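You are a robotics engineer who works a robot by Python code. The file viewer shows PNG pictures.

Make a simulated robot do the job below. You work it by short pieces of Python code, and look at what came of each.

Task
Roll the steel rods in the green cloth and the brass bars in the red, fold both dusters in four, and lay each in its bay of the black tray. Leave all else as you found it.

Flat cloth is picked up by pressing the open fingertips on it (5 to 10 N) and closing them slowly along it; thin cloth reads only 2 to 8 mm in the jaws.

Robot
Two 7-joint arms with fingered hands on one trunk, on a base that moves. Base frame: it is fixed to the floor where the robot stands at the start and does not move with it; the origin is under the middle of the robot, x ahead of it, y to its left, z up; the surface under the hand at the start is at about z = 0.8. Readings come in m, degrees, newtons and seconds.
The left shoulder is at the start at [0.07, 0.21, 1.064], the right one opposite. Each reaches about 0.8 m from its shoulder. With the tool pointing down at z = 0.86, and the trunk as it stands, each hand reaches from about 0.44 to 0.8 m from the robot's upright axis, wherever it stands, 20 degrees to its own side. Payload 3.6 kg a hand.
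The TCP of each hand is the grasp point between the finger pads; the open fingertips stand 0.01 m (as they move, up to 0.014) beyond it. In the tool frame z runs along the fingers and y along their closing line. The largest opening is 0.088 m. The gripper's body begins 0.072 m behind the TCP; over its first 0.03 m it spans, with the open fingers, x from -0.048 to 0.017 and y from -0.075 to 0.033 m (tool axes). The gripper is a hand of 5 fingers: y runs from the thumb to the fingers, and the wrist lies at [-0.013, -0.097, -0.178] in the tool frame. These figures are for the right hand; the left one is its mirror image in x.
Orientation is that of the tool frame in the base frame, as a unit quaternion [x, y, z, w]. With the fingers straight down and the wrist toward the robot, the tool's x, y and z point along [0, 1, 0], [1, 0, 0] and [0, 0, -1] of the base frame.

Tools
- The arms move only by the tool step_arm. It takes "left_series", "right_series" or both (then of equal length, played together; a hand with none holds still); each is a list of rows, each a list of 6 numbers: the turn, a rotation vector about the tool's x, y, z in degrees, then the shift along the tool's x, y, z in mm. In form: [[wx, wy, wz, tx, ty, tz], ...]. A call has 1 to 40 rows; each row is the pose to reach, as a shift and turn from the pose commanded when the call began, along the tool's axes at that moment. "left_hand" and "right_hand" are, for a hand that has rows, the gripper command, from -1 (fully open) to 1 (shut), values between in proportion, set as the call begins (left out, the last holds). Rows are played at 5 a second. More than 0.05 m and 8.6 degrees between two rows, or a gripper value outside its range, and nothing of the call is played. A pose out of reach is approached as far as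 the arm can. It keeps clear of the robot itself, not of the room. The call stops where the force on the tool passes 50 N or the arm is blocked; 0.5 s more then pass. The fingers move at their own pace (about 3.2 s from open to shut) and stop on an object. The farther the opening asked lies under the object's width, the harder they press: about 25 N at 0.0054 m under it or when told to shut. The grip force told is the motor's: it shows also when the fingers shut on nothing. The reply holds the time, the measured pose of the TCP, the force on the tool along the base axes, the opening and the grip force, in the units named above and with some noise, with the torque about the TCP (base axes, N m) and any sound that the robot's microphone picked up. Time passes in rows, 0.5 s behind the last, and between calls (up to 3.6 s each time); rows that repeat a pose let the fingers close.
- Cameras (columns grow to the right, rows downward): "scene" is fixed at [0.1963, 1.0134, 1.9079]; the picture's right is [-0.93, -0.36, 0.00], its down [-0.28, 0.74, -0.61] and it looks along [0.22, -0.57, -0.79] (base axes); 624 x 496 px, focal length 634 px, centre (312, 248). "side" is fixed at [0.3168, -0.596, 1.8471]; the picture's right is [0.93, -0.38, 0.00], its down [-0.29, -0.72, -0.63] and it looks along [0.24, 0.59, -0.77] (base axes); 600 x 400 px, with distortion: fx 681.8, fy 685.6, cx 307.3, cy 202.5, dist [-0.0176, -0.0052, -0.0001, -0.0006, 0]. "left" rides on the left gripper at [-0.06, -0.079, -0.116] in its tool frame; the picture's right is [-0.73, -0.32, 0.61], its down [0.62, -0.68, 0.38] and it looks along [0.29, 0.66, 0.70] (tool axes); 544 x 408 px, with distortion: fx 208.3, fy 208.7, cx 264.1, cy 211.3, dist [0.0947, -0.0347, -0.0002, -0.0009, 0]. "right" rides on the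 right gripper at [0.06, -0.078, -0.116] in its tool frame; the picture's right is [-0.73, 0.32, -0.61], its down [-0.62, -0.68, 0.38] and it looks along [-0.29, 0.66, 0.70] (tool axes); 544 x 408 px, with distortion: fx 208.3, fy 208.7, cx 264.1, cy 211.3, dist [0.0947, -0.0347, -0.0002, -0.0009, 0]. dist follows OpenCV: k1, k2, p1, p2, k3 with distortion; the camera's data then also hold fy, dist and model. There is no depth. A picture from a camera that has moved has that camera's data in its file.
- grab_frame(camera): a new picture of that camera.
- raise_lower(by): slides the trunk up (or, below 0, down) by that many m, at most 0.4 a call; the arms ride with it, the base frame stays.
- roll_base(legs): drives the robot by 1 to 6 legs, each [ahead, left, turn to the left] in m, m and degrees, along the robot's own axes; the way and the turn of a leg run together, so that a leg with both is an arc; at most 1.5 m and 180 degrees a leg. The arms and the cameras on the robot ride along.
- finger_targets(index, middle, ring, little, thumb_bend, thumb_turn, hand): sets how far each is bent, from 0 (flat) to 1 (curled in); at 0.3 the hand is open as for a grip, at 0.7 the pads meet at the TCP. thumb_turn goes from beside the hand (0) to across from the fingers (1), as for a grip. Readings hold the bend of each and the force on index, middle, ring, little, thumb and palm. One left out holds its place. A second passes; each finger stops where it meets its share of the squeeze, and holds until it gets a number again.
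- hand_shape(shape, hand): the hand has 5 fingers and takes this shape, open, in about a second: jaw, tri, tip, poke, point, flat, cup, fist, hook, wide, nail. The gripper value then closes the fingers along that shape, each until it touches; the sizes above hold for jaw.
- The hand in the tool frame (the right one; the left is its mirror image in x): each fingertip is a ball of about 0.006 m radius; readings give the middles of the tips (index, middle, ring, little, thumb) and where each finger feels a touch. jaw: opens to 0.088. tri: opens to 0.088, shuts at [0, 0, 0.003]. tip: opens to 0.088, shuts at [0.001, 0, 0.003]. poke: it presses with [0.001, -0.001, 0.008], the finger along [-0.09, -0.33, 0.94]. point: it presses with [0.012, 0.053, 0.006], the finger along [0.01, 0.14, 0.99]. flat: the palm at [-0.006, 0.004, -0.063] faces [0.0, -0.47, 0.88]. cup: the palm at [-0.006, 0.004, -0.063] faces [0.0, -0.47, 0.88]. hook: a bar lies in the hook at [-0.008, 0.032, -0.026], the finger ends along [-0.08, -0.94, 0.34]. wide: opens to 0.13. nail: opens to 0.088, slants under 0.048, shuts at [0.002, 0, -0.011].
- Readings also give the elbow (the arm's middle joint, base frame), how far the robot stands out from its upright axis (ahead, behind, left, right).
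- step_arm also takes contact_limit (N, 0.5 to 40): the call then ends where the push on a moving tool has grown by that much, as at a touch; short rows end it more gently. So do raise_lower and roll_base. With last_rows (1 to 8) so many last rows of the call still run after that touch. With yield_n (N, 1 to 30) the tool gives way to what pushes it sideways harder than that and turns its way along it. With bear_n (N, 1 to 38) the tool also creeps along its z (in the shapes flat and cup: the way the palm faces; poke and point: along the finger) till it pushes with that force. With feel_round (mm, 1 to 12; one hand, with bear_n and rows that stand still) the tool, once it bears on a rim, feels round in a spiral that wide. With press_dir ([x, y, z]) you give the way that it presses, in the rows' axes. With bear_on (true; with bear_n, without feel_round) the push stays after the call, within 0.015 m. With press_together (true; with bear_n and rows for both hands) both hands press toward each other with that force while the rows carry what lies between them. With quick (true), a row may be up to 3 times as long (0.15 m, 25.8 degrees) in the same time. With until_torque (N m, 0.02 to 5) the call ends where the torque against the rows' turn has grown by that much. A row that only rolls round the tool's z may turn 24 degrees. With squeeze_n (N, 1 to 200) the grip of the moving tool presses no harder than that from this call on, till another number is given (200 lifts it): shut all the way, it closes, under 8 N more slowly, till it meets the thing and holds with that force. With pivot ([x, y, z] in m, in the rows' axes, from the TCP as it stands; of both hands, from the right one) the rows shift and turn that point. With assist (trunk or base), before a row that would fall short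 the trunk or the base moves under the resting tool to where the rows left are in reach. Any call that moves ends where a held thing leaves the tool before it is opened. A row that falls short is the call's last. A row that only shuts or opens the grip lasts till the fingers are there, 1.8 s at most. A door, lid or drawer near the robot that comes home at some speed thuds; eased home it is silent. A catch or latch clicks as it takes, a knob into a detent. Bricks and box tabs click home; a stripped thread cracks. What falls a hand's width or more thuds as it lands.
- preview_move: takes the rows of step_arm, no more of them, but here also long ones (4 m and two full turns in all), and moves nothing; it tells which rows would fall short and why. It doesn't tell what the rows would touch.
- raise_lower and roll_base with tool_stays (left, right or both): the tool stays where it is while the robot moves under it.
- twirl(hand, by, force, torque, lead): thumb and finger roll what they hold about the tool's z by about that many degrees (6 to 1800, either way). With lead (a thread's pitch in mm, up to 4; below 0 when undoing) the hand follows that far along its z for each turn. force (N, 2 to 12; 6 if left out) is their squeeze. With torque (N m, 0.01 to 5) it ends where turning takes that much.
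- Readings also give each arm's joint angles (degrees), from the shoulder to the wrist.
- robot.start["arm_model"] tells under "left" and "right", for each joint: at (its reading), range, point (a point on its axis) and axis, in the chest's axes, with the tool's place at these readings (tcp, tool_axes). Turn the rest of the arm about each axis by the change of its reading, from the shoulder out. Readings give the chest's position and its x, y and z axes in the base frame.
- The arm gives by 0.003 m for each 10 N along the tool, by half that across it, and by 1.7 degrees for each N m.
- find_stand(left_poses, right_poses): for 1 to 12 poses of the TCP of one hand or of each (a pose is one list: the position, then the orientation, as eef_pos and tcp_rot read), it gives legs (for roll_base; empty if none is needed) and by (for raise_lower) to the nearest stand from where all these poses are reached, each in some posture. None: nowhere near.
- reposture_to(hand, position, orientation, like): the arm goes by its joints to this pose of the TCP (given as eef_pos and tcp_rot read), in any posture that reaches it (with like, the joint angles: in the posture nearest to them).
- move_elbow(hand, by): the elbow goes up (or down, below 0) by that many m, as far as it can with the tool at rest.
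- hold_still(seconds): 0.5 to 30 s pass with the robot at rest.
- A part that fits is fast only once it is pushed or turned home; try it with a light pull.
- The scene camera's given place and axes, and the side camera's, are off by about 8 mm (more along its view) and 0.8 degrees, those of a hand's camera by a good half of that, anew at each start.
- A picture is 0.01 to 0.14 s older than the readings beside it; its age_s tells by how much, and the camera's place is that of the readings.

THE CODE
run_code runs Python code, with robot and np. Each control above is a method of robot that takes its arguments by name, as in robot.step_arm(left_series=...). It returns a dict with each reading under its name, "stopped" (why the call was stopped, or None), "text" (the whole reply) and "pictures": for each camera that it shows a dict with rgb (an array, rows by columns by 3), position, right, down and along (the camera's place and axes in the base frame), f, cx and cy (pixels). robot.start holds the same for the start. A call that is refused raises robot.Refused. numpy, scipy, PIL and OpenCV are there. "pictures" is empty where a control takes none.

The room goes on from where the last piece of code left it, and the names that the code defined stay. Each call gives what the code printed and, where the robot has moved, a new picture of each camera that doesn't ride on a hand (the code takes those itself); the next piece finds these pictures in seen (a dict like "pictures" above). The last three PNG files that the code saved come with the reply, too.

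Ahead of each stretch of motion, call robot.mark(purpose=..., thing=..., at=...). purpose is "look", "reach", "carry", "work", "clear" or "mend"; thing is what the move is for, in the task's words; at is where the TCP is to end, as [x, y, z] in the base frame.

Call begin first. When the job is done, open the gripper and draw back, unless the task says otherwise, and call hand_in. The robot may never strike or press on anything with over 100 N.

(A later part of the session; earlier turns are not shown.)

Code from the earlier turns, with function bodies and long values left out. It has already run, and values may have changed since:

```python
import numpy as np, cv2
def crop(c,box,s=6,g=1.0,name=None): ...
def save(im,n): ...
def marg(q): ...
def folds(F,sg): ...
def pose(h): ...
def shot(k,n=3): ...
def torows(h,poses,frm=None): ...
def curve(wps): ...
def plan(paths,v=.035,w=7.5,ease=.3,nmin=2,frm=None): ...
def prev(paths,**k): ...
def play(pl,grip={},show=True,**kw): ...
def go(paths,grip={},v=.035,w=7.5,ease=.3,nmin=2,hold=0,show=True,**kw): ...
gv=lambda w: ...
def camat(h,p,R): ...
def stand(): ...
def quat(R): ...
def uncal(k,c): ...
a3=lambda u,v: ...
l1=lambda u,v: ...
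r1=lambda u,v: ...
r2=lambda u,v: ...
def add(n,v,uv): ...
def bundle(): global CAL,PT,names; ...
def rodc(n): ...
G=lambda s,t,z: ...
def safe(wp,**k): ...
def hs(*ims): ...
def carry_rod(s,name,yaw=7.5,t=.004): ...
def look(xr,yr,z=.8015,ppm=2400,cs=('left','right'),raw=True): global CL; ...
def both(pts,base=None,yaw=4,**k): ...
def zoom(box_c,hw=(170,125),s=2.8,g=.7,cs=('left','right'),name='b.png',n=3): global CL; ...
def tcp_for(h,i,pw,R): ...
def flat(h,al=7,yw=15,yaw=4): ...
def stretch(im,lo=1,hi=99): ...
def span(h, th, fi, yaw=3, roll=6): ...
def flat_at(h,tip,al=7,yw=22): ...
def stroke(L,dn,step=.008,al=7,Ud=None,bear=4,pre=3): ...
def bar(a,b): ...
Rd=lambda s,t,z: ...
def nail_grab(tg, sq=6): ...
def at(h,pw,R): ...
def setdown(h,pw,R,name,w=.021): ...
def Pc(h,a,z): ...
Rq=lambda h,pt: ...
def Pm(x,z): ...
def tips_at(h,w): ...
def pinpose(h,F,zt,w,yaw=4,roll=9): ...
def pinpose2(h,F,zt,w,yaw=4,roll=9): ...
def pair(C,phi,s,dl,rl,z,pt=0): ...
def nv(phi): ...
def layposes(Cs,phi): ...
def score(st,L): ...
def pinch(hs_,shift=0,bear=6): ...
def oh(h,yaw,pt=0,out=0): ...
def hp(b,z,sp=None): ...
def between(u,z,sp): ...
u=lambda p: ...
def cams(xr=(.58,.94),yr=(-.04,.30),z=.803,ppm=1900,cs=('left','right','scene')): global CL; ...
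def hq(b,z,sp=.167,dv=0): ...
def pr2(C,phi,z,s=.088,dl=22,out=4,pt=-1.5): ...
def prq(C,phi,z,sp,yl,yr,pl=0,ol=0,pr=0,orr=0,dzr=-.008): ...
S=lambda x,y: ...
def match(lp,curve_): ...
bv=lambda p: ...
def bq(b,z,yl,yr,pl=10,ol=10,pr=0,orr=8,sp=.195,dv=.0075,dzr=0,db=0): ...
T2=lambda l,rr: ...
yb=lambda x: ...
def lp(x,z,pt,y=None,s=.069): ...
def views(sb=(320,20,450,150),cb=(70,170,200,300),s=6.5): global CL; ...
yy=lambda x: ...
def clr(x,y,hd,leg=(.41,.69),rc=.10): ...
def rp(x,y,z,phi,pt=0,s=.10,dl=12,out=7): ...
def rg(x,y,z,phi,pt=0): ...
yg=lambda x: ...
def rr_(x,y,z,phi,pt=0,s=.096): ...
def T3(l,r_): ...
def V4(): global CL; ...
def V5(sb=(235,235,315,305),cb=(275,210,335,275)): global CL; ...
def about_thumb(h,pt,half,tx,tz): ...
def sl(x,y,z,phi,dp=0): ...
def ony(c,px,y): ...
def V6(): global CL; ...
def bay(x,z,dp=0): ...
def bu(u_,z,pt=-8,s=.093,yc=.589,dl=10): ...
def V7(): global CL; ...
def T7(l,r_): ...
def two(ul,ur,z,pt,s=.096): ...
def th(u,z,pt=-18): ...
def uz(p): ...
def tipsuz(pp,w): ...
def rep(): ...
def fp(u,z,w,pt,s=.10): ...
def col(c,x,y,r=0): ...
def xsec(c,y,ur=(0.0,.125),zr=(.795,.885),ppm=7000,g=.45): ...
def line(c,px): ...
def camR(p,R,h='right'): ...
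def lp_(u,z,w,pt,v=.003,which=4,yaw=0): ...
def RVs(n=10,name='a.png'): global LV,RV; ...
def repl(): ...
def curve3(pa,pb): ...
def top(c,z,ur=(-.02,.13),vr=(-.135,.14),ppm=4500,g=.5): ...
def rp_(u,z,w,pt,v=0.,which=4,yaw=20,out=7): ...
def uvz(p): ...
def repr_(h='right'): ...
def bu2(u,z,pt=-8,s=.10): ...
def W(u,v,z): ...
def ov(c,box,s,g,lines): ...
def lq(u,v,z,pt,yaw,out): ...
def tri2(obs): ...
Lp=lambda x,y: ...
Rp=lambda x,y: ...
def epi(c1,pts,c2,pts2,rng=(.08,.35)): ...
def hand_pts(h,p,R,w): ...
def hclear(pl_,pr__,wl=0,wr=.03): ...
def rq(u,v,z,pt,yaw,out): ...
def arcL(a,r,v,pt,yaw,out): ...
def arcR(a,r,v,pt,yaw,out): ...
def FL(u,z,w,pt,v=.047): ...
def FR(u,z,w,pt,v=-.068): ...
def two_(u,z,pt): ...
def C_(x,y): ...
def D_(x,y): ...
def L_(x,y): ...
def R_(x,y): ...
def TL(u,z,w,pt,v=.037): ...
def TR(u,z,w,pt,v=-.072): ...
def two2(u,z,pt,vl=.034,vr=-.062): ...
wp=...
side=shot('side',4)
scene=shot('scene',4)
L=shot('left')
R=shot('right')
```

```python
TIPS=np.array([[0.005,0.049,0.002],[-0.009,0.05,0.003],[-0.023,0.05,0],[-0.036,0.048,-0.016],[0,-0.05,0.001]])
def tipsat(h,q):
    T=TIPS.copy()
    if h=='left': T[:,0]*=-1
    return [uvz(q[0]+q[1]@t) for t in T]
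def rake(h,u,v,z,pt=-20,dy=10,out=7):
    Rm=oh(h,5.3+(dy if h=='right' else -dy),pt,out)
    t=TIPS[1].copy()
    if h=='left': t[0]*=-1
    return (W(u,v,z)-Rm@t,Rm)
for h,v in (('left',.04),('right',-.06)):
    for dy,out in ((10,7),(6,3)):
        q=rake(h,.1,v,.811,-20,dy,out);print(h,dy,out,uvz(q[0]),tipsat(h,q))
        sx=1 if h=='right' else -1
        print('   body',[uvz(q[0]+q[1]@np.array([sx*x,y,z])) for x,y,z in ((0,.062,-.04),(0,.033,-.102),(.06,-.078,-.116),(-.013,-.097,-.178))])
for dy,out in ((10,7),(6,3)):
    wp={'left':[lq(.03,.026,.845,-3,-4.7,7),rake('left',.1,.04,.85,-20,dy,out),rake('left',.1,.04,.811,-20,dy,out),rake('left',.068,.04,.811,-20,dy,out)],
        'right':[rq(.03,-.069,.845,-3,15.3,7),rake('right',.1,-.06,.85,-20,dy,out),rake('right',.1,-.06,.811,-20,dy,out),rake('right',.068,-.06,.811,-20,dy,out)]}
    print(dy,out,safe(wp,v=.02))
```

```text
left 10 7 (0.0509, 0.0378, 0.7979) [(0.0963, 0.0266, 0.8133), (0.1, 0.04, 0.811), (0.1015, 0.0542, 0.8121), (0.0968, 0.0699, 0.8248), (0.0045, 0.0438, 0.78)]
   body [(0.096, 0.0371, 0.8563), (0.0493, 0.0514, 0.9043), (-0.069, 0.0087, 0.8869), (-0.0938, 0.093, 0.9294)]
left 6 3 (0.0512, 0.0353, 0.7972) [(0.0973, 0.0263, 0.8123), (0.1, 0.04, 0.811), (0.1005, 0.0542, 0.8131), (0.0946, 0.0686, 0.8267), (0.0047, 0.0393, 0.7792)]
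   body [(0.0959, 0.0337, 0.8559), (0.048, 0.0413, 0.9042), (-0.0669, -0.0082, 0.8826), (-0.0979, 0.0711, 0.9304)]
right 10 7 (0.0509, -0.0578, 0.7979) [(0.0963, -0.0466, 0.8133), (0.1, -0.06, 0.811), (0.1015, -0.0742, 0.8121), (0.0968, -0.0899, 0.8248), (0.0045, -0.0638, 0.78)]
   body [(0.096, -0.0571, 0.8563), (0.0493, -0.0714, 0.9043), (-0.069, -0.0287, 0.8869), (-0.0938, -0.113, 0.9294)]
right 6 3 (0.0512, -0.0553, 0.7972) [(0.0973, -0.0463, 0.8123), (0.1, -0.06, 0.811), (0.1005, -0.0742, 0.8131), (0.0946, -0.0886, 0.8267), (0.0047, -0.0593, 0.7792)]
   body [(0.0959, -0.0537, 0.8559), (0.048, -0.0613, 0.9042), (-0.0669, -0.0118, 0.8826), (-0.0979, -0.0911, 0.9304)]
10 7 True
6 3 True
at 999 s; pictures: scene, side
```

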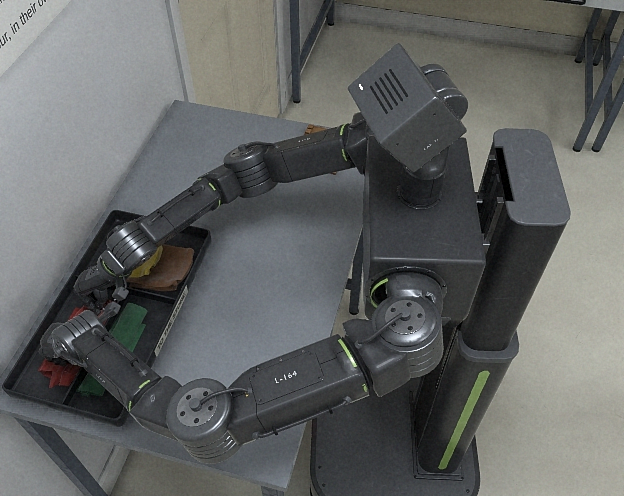

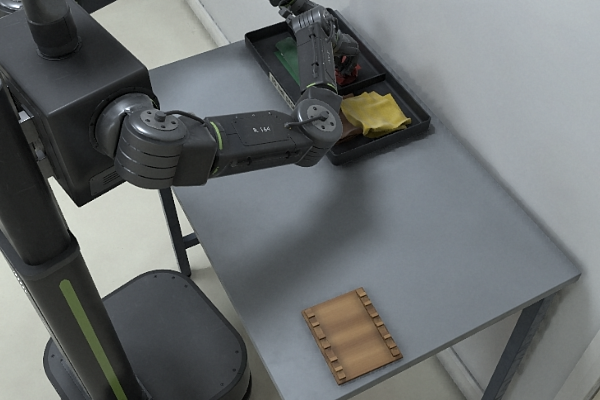

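```python
for pt in (10,14,18):
  for h,v in (('left',.04),('right',-.06)):
    dy,out=8,5
    q=rake(h,.098,v,.811,pt,dy,out);print(h,pt,uvz(q[0]),tipsat(h,q))
    sx=1 if h=='right' else -1
    print('   body',[uvz(q[0]+q[1]@np.array([sx*x,y,z])) for x,y,z in ((0,.062,-.025),(0,.062,-.04),(0,.033,-.102),(.06,-.078,-.116),(-.013,-.097,-.178))])
  wp={'left':[lq(.03,.026,.845,0,-4.7,7),rake('left',.098,.04,.85,pt,dy,out),rake('left',.098,.04,.811,pt,dy,out),rake('left',.068,.04,.811,pt,dy,out)],
        'right':[rq(.03,-.069,.845,0,15.3,7),rake('right',.098,-.06,.85,pt,dy,out),rake('right',.098,-.06,.811,pt,dy,out),rake('right',.068,-.06,.811,pt,dy,out)]}
  print(pt,safe(wp,v=.02))
```

```text
left 10 (0.0486, 0.0389, 0.8234) [(0.0953, 0.0264, 0.8134), (0.098, 0.04, 0.811), (0.1005, 0.054, 0.8127), (0.1033, 0.0681, 0.8276), (-0.0002, 0.0464, 0.831)]
   body [(0.1136, 0.031, 0.8372), (0.1163, 0.0319, 0.8519), (0.0995, 0.0401, 0.9177), (-0.0142, -0.0014, 0.9559), (-0.0112, 0.0773, 1.0137)]
right 10 (0.0486, -0.0589, 0.8234) [(0.0953, -0.0464, 0.8134), (0.098, -0.06, 0.811), (0.1005, -0.074, 0.8127), (0.1033, -0.0881, 0.8276), (-0.0002, -0.0664, 0.831)]
   body [(0.1136, -0.051, 0.8372), (0.1163, -0.0519, 0.8519), (0.0995, -0.0601, 0.9177), (-0.0142, -0.0186, 0.9559), (-0.0112, -0.0973, 1.0137)]
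10 True
left 14 (0.0496, 0.0391, 0.8267) [(0.0954, 0.0264, 0.8134), (0.098, 0.04, 0.811), (0.1007, 0.054, 0.8127), (0.1046, 0.0679, 0.8275), (0.0015, 0.0468, 0.8378)]
   body [(0.1153, 0.0307, 0.836), (0.1191, 0.0314, 0.8505), (0.1069, 0.039, 0.9174), (-0.0043, -0.0022, 0.9629), (0.0032, 0.0759, 1.021)]
right 14 (0.0496, -0.0591, 0.8267) [(0.0954, -0.0464, 0.8134), (0.098, -0.06, 0.811), (0.1007, -0.074, 0.8127), (0.1046, -0.0879, 0.8275), (0.0015, -0.0668, 0.8378)]
   body [(0.1153, -0.0507, 0.836), (0.1191, -0.0514, 0.8505), (0.1069, -0.059, 0.9174), (-0.0043, -0.0178, 0.9629), (0.0032, -0.0959, 1.021)]
14 True
left 18 (0.0508, 0.0392, 0.83) [(0.0954, 0.0264, 0.8135), (0.098, 0.04, 0.811), (0.1009, 0.0539, 0.8126), (0.1059, 0.0677, 0.8273), (0.0036, 0.0471, 0.8445)]
   body [(0.1169, 0.0303, 0.8346), (0.1217, 0.0309, 0.8488), (0.1141, 0.0379, 0.9165), (0.0062, -0.0031, 0.9692), (0.0181, 0.0744, 1.0274)]
right 18 (0.0508, -0.0592, 0.83) [(0.0954, -0.0464, 0.8135), (0.098, -0.06, 0.811), (0.1009, -0.0739, 0.8126), (0.1059, -0.0877, 0.8273), (0.0036, -0.0671, 0.8445)]
   body [(0.1169, -0.0503, 0.8346), (0.1217, -0.0509, 0.8488), (0.1141, -0.0579, 0.9165), (0.0062, -0.0169, 0.9692), (0.0181, -0.0944, 1.0274)]
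PREVIEW 15 left hand would fall short: row 10, 11, 12 (row 10: the arm is stretched; short by 0.013 m and 0.0 degrees; another posture of the arm reaches the last pose; with assist the robot looks for a place from which the rows are in reach)
left fingertips at the last pose, as now bent (base frame): [[0.83, 0.622, 0.828], [0.832, 0.637, 0.825], [0.833, 0.653, 0.828], [0.837, 0.665, 0.836], [0.831, 0.63, 0.829]]
right fingertips at the last pose, as now bent (base frame): [[0.84, 0.537, 0.829], [0.842, 0.522, 0.825], [0.845, 0.509, 0.829], [0.853, 0.498, 0.836], [0.849, 0.532, 0.83]]
18 False
at 1001 s; pictures: scene, side
```

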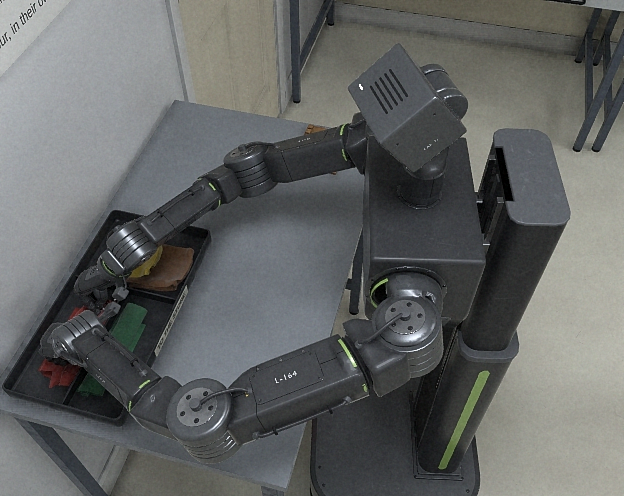

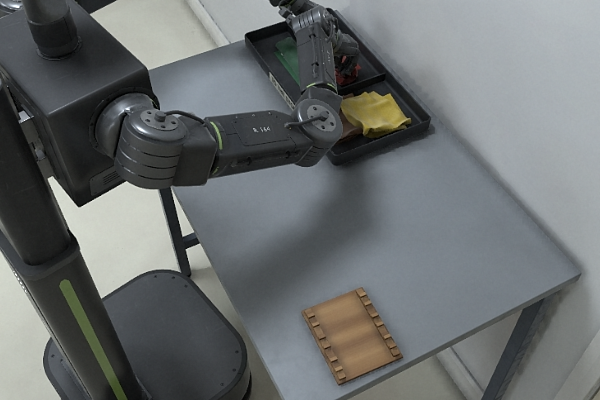

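```python
PT,DY,OUT=14,8,5
robot.mark(purpose='reach',thing='slack fold of the red cloth',at=[float(x) for x in rake('right',.097,-.06,.842,PT,DY,OUT)[0]])
wp={'left':[lq(.029,.026,.848,-1,-4.7,7)],'right':[rq(.029,-.069,.848,-1,15.3,7)]}
if safe(wp,v=.008): r=go(wp,v=.008,show=False)
wp={'left':[lq(.036,.03,.858,4,-4,6),rake('left',.097,.04,.842,PT,DY,OUT)],
    'right':[rq(.036,-.065,.858,4,14.6,6),rake('right',.097,-.06,.842,PT,DY,OUT)]}
if safe(wp,v=.004,w=1.5): r=go(wp,{'left':-1,'right':-1},v=.004,w=1.5)
repr_('left');repr_('right')
side=shot('side',4);scene=shot('scene',4);L=shot('left');R=shot('right')
save(hs(crop(L,(150,80,480,360),2.7,.7),crop(R,(30,80,360,360),2.7,.7)),'b.png')
save(np.vstack([top(L,.812),top(R,.812)]),'a.png')
save(np.vstack([top(side,.812),top(scene,.812)]),'c.png')
```

```text
t 1006.5 stopped: None
  left [0.8599 0.6335 0.8583] ypr [-4.6 13.8 -6.4] F [-0.5, 3.7, -0.5] w 0.0801 g 0.0 [0.1, 0.0, 0.0, 0.1, 0.0, 0.1] q [83.1, 11.3, -87.3, 33.7, 90.8, -61.7, 1.0]
  right [0.8707 0.5347 0.8579] ypr [15.  13.5  6.5] F [-1.1, -4.7, -0.1] w 0.0834 g 0.1 [0.1, 0.0, 0.1, 0.0, 0.0, 0.0] q [75.3, -0.9, -67.1, 41.0, 51.0, -71.8, 45.4]
left None None [(0.0928, 0.0278, 0.845), (0.0974, 0.0404, 0.842), (0.1001, 0.0543, 0.8438), (0.1034, 0.0691, 0.8592), (0.0003, 0.0479, 0.8683)]
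right None None [(0.0963, -0.0461, 0.8459), (0.0992, -0.0609, 0.8412), (0.1011, -0.0738, 0.8432), (0.1042, -0.0882, 0.8576), (0.0018, -0.0683, 0.8679)]
at 1007 s; pictures: scene, side, b.png, a.png, c.png
```

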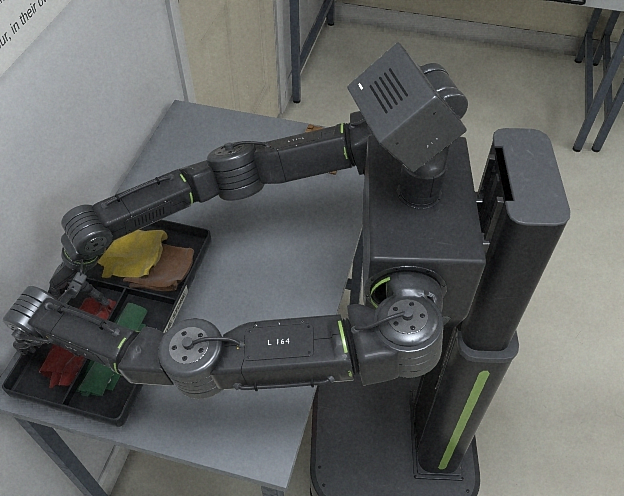

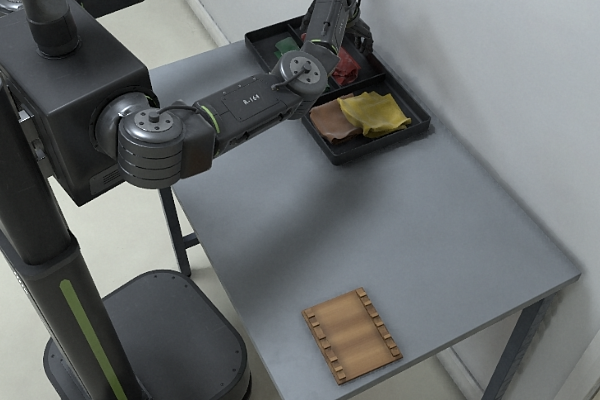

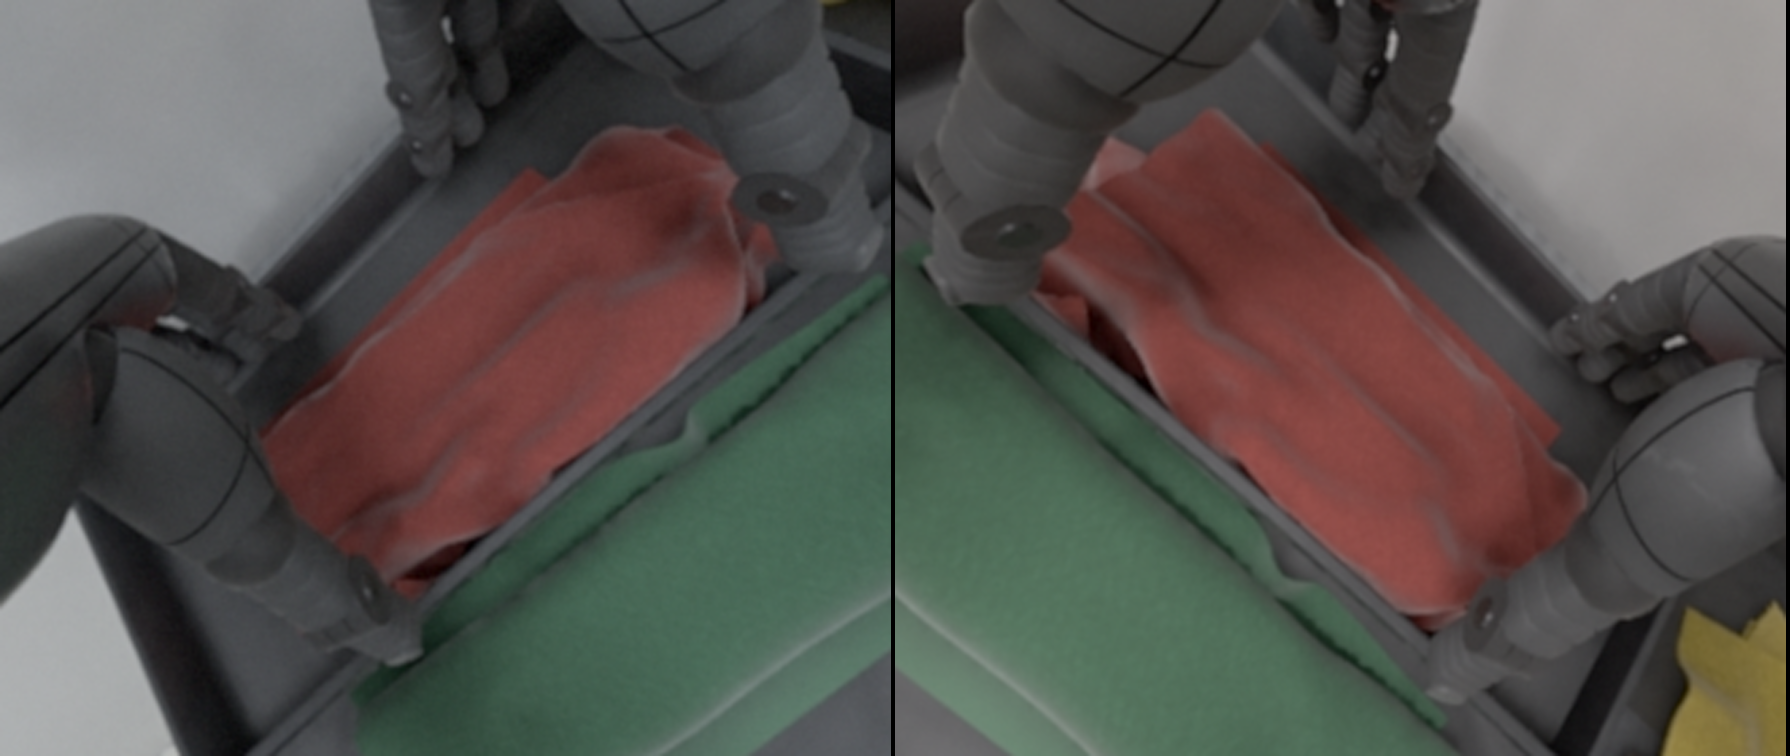

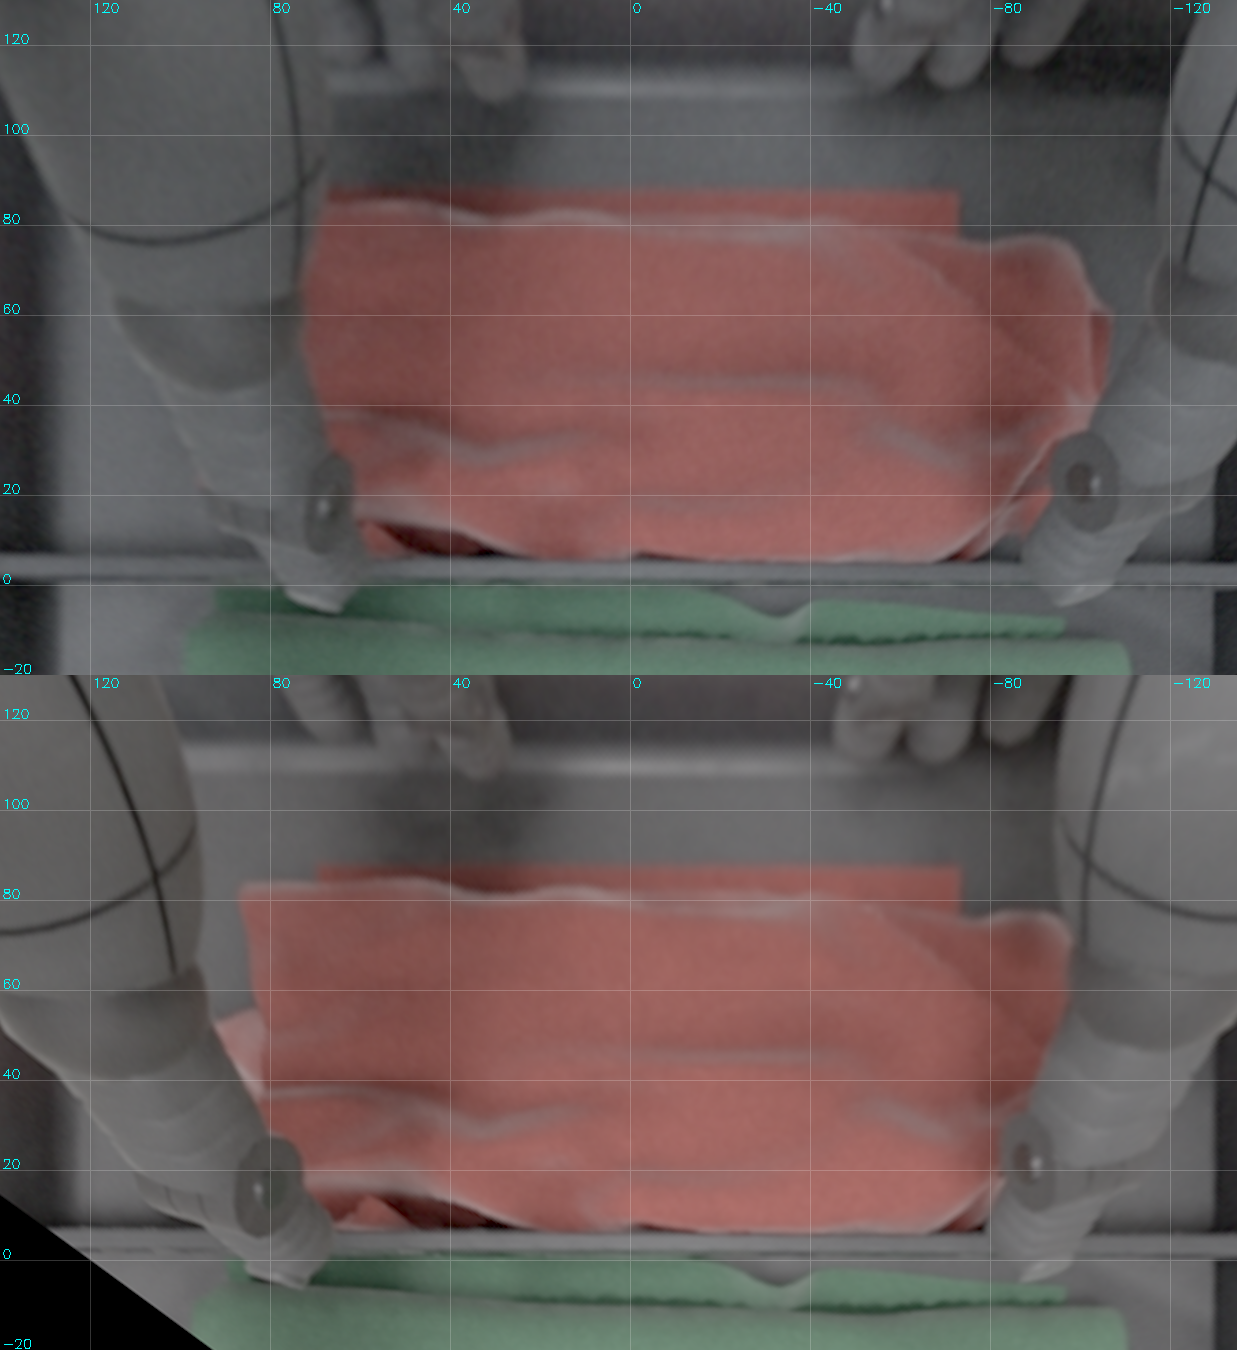

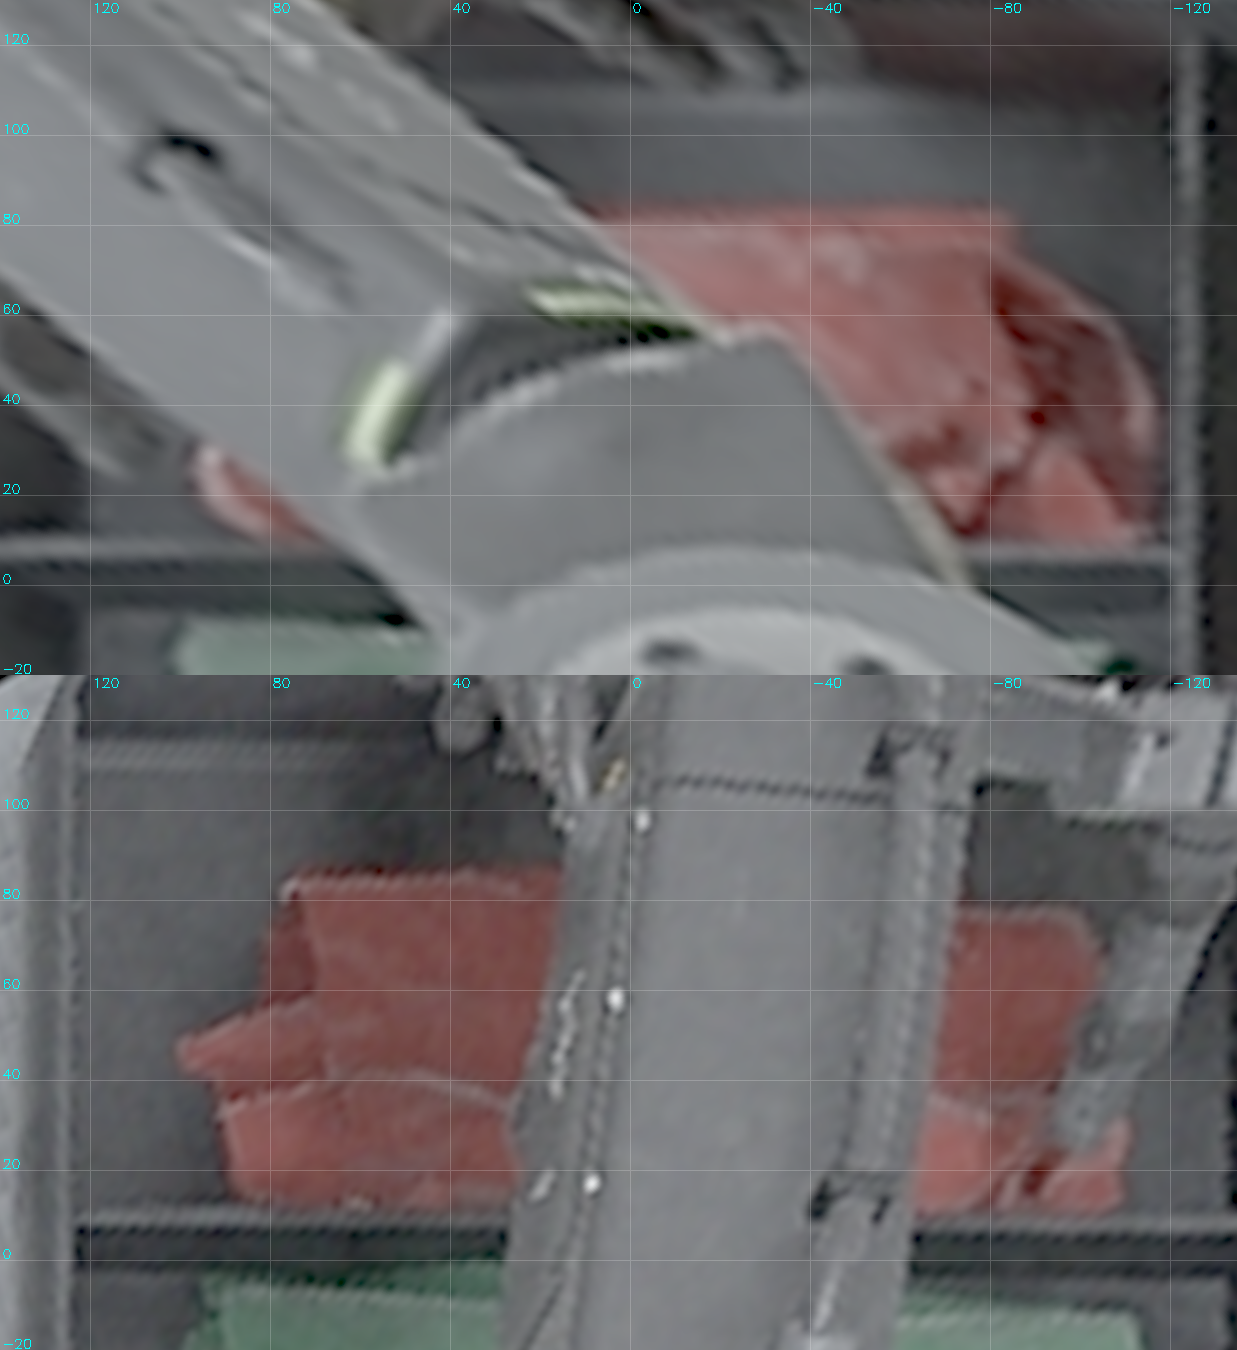

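```python
robot.mark(purpose='reach',thing='slack fold of the red cloth',at=[float(x) for x in rake('right',.093,-.066,.8115,PT,DY,OUT)[0]])
wp={'left':[rake('left',.095,.047,.834,PT,DY,OUT),rake('left',.094,.047,.8115,PT,DY,OUT)],
    'right':[rake('right',.095,-.066,.834,PT,DY,OUT),rake('right',.092,-.066,.8115,PT,DY,OUT)]}
if safe(wp,v=.005): r=go(wp,v=.005,hold=2,contact_limit=8)
repr_('left');repr_('right')
L=shot('left');R=shot('right')
save(hs(crop(L,(150,80,480,360),2.7,.7),crop(R,(30,80,360,360),2.7,.7)),'b.png')
save(np.vstack([top(L,.812),top(R,.812)]),'a.png')
```

```text
t 1010.3 stopped: None
  left [0.8573 0.6388 0.8269] ypr [-3.6 13.9 -4.2] F [-0.7, 0.7, 0.0] w 0.0801 g 0.1 [0.0, 0.1, 0.0, 0.0, 0.0, 0.0] q [80.4, 10.8, -88.1, 32.9, 88.2, -58.8, 1.4]
  right [0.8634 0.5274 0.8274] ypr [14.2 14.   4.3] F [-0.9, -0.8, 0.8] w 0.0834 g 0.0 [0.0, 0.0, 0.0, 0.1, 0.1, 0.0] q [74.5, 0.3, -74.6, 42.4, 54.1, -69.5, 48.6]
left [-0.81, 1.12, 0.3] None [(0.0909, 0.0342, 0.8134), (0.0954, 0.0469, 0.8109), (0.0979, 0.0608, 0.8132), (0.101, 0.075, 0.8292), (-0.0019, 0.0526, 0.8369)]
right [-0.92, -1.33, 0.8] None [(0.0884, -0.0534, 0.8149), (0.0912, -0.0683, 0.8107), (0.0931, -0.0812, 0.8132), (0.0961, -0.0951, 0.8281), (-0.0062, -0.0743, 0.8378)]
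at 1010 s; pictures: scene, side, b.png, a.png
```

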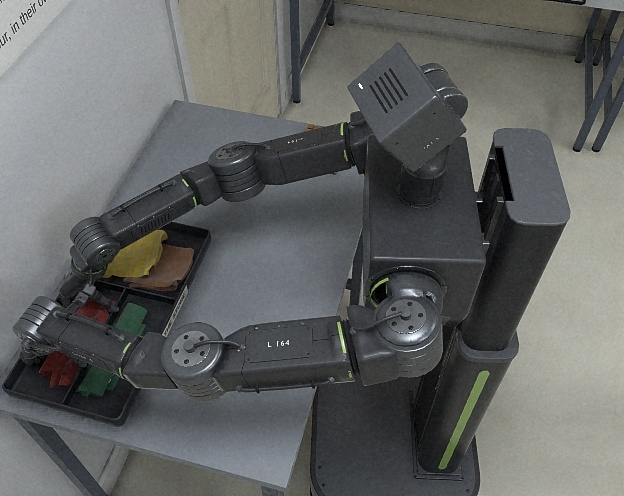

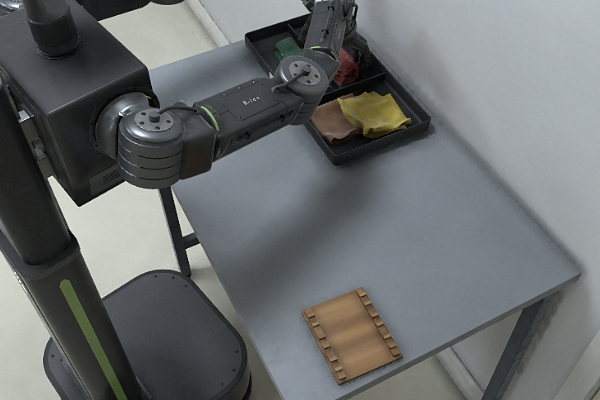

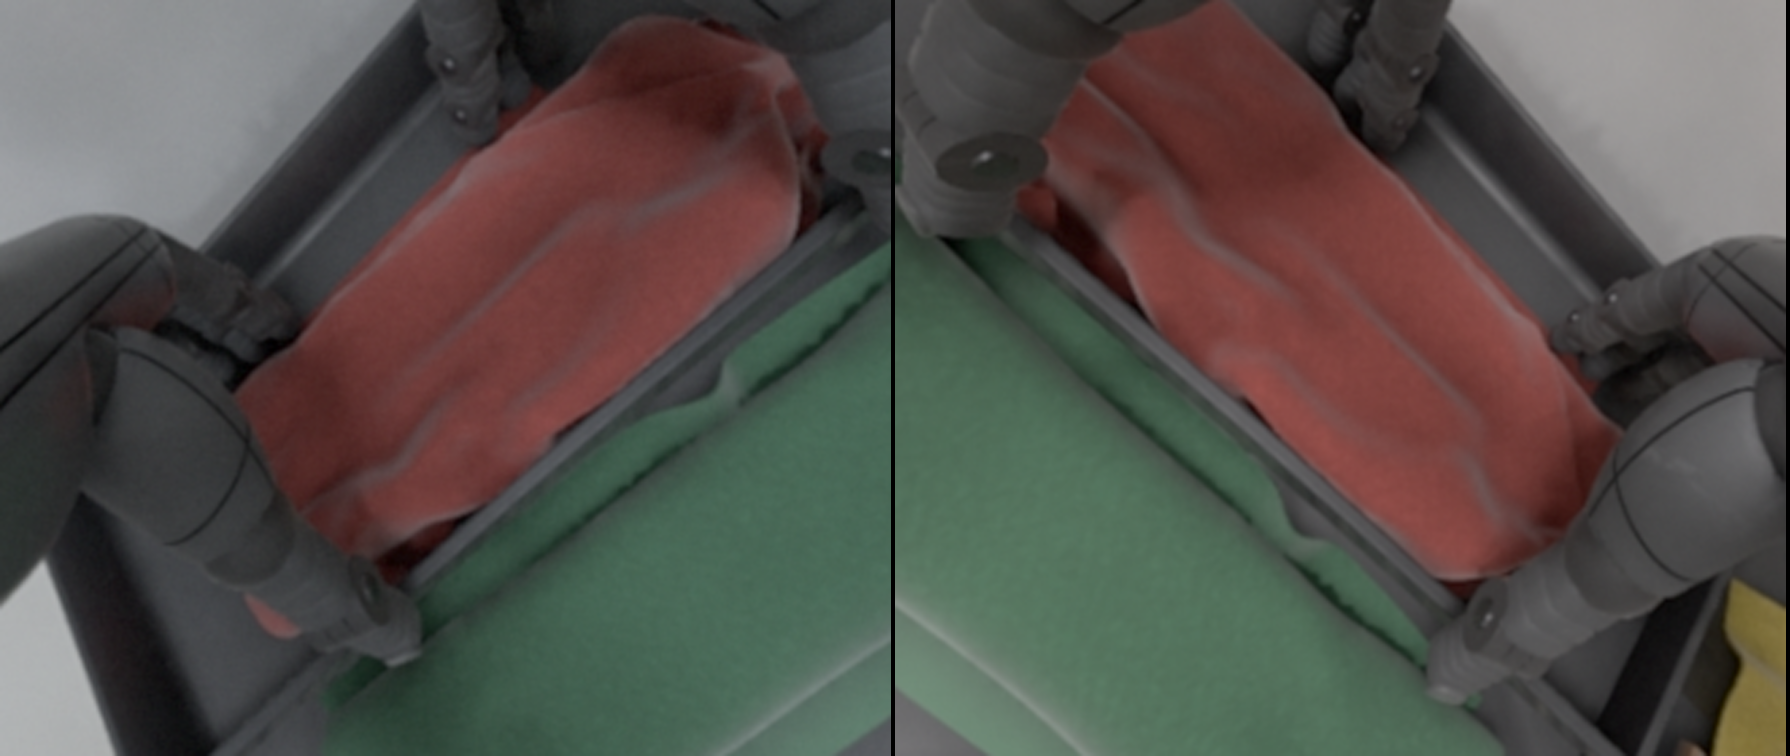

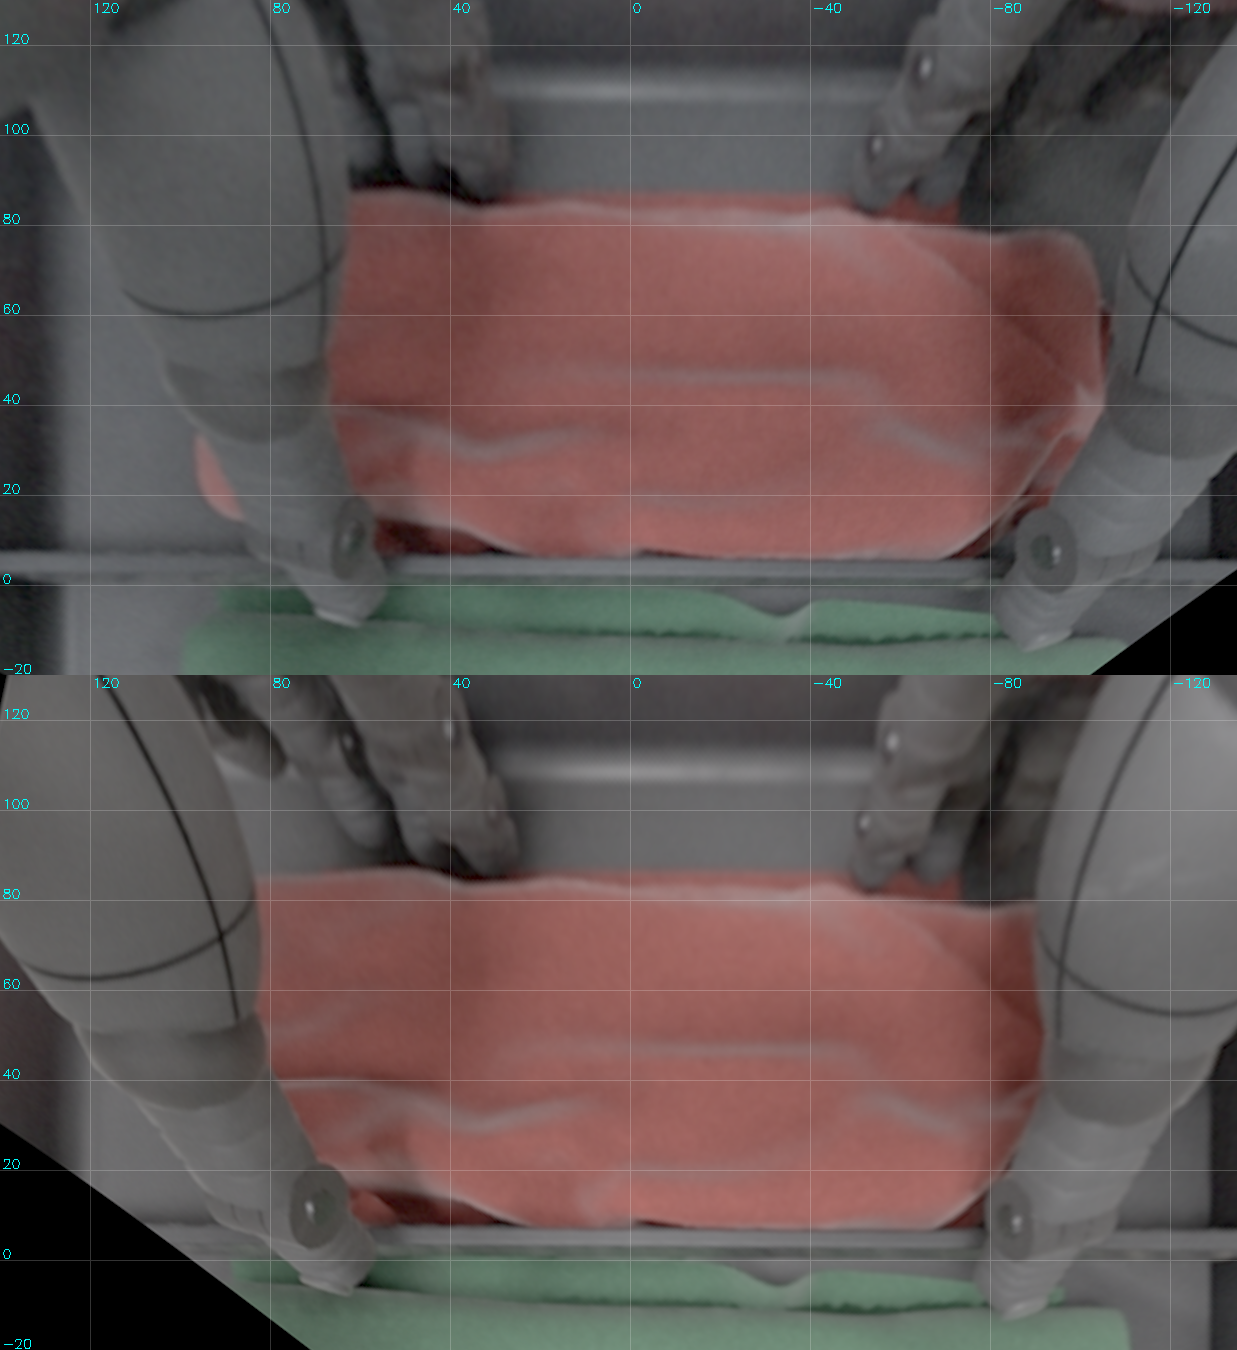

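```python
robot.mark(purpose='work',thing='red cloth with the brass bars',at=[float(x) for x in rake('right',.072,-.066,.8118,PT+1,DY,OUT)[0]])
wp={'left':[rake('left',.072,.048,.8115,PT+1,DY,OUT)],
    'right':[rake('right',.072,-.067,.8118,PT+1,DY,OUT)]}
if safe(wp,v=.004): r=go(wp,v=.004,hold=2,contact_limit=5)
repr_('left');repr_('right')
L=shot('left');R=shot('right');side=shot('side',4);scene=shot('scene',4)
save(hs(crop(L,(150,80,480,360),2.7,.7),crop(R,(30,80,360,360),2.7,.7)),'b.png')
save(np.vstack([top(L,.816),top(R,.816)]),'a.png')
save(np.vstack([top(side,.812),top(scene,.812)]),'c.png')
```

```text
t 1012.9 stopped: None
  left [0.834  0.6382 0.8284] ypr [-3.7 15.  -4.6] F [0.6, -0.6, 0.2] w 0.0806 g 0.1 [0.1, 0.0, 0.0, 0.0, 0.0, 0.0] q [80.6, 18.4, -89.5, 47.5, 85.6, -59.6, 9.7]
  right [0.8447 0.5251 0.8285] ypr [14.3 14.9  4.8] F [-0.4, -0.1, 0.8] w 0.0832 g 0.1 [0.1, 0.0, 0.0, 0.1, 0.0, 0.0] q [73.3, 3.6, -74.6, 50.9, 53.5, -72.6, 53.0]
left [0.53, -0.49, 0.35] None [(0.0687, 0.0347, 0.8147), (0.0718, 0.0484, 0.8114), (0.0744, 0.0623, 0.8136), (0.0778, 0.0766, 0.8294), (-0.025, 0.0542, 0.8393)]
right [-0.47, 0.12, 0.84] None [(0.0701, -0.0538, 0.814), (0.0717, -0.0694, 0.8114), (0.074, -0.0817, 0.8134), (0.0773, -0.0956, 0.8281), (-0.0249, -0.0749, 0.8397)]
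at 1013 s; pictures: scene, side, b.png, a.png, c.png
```

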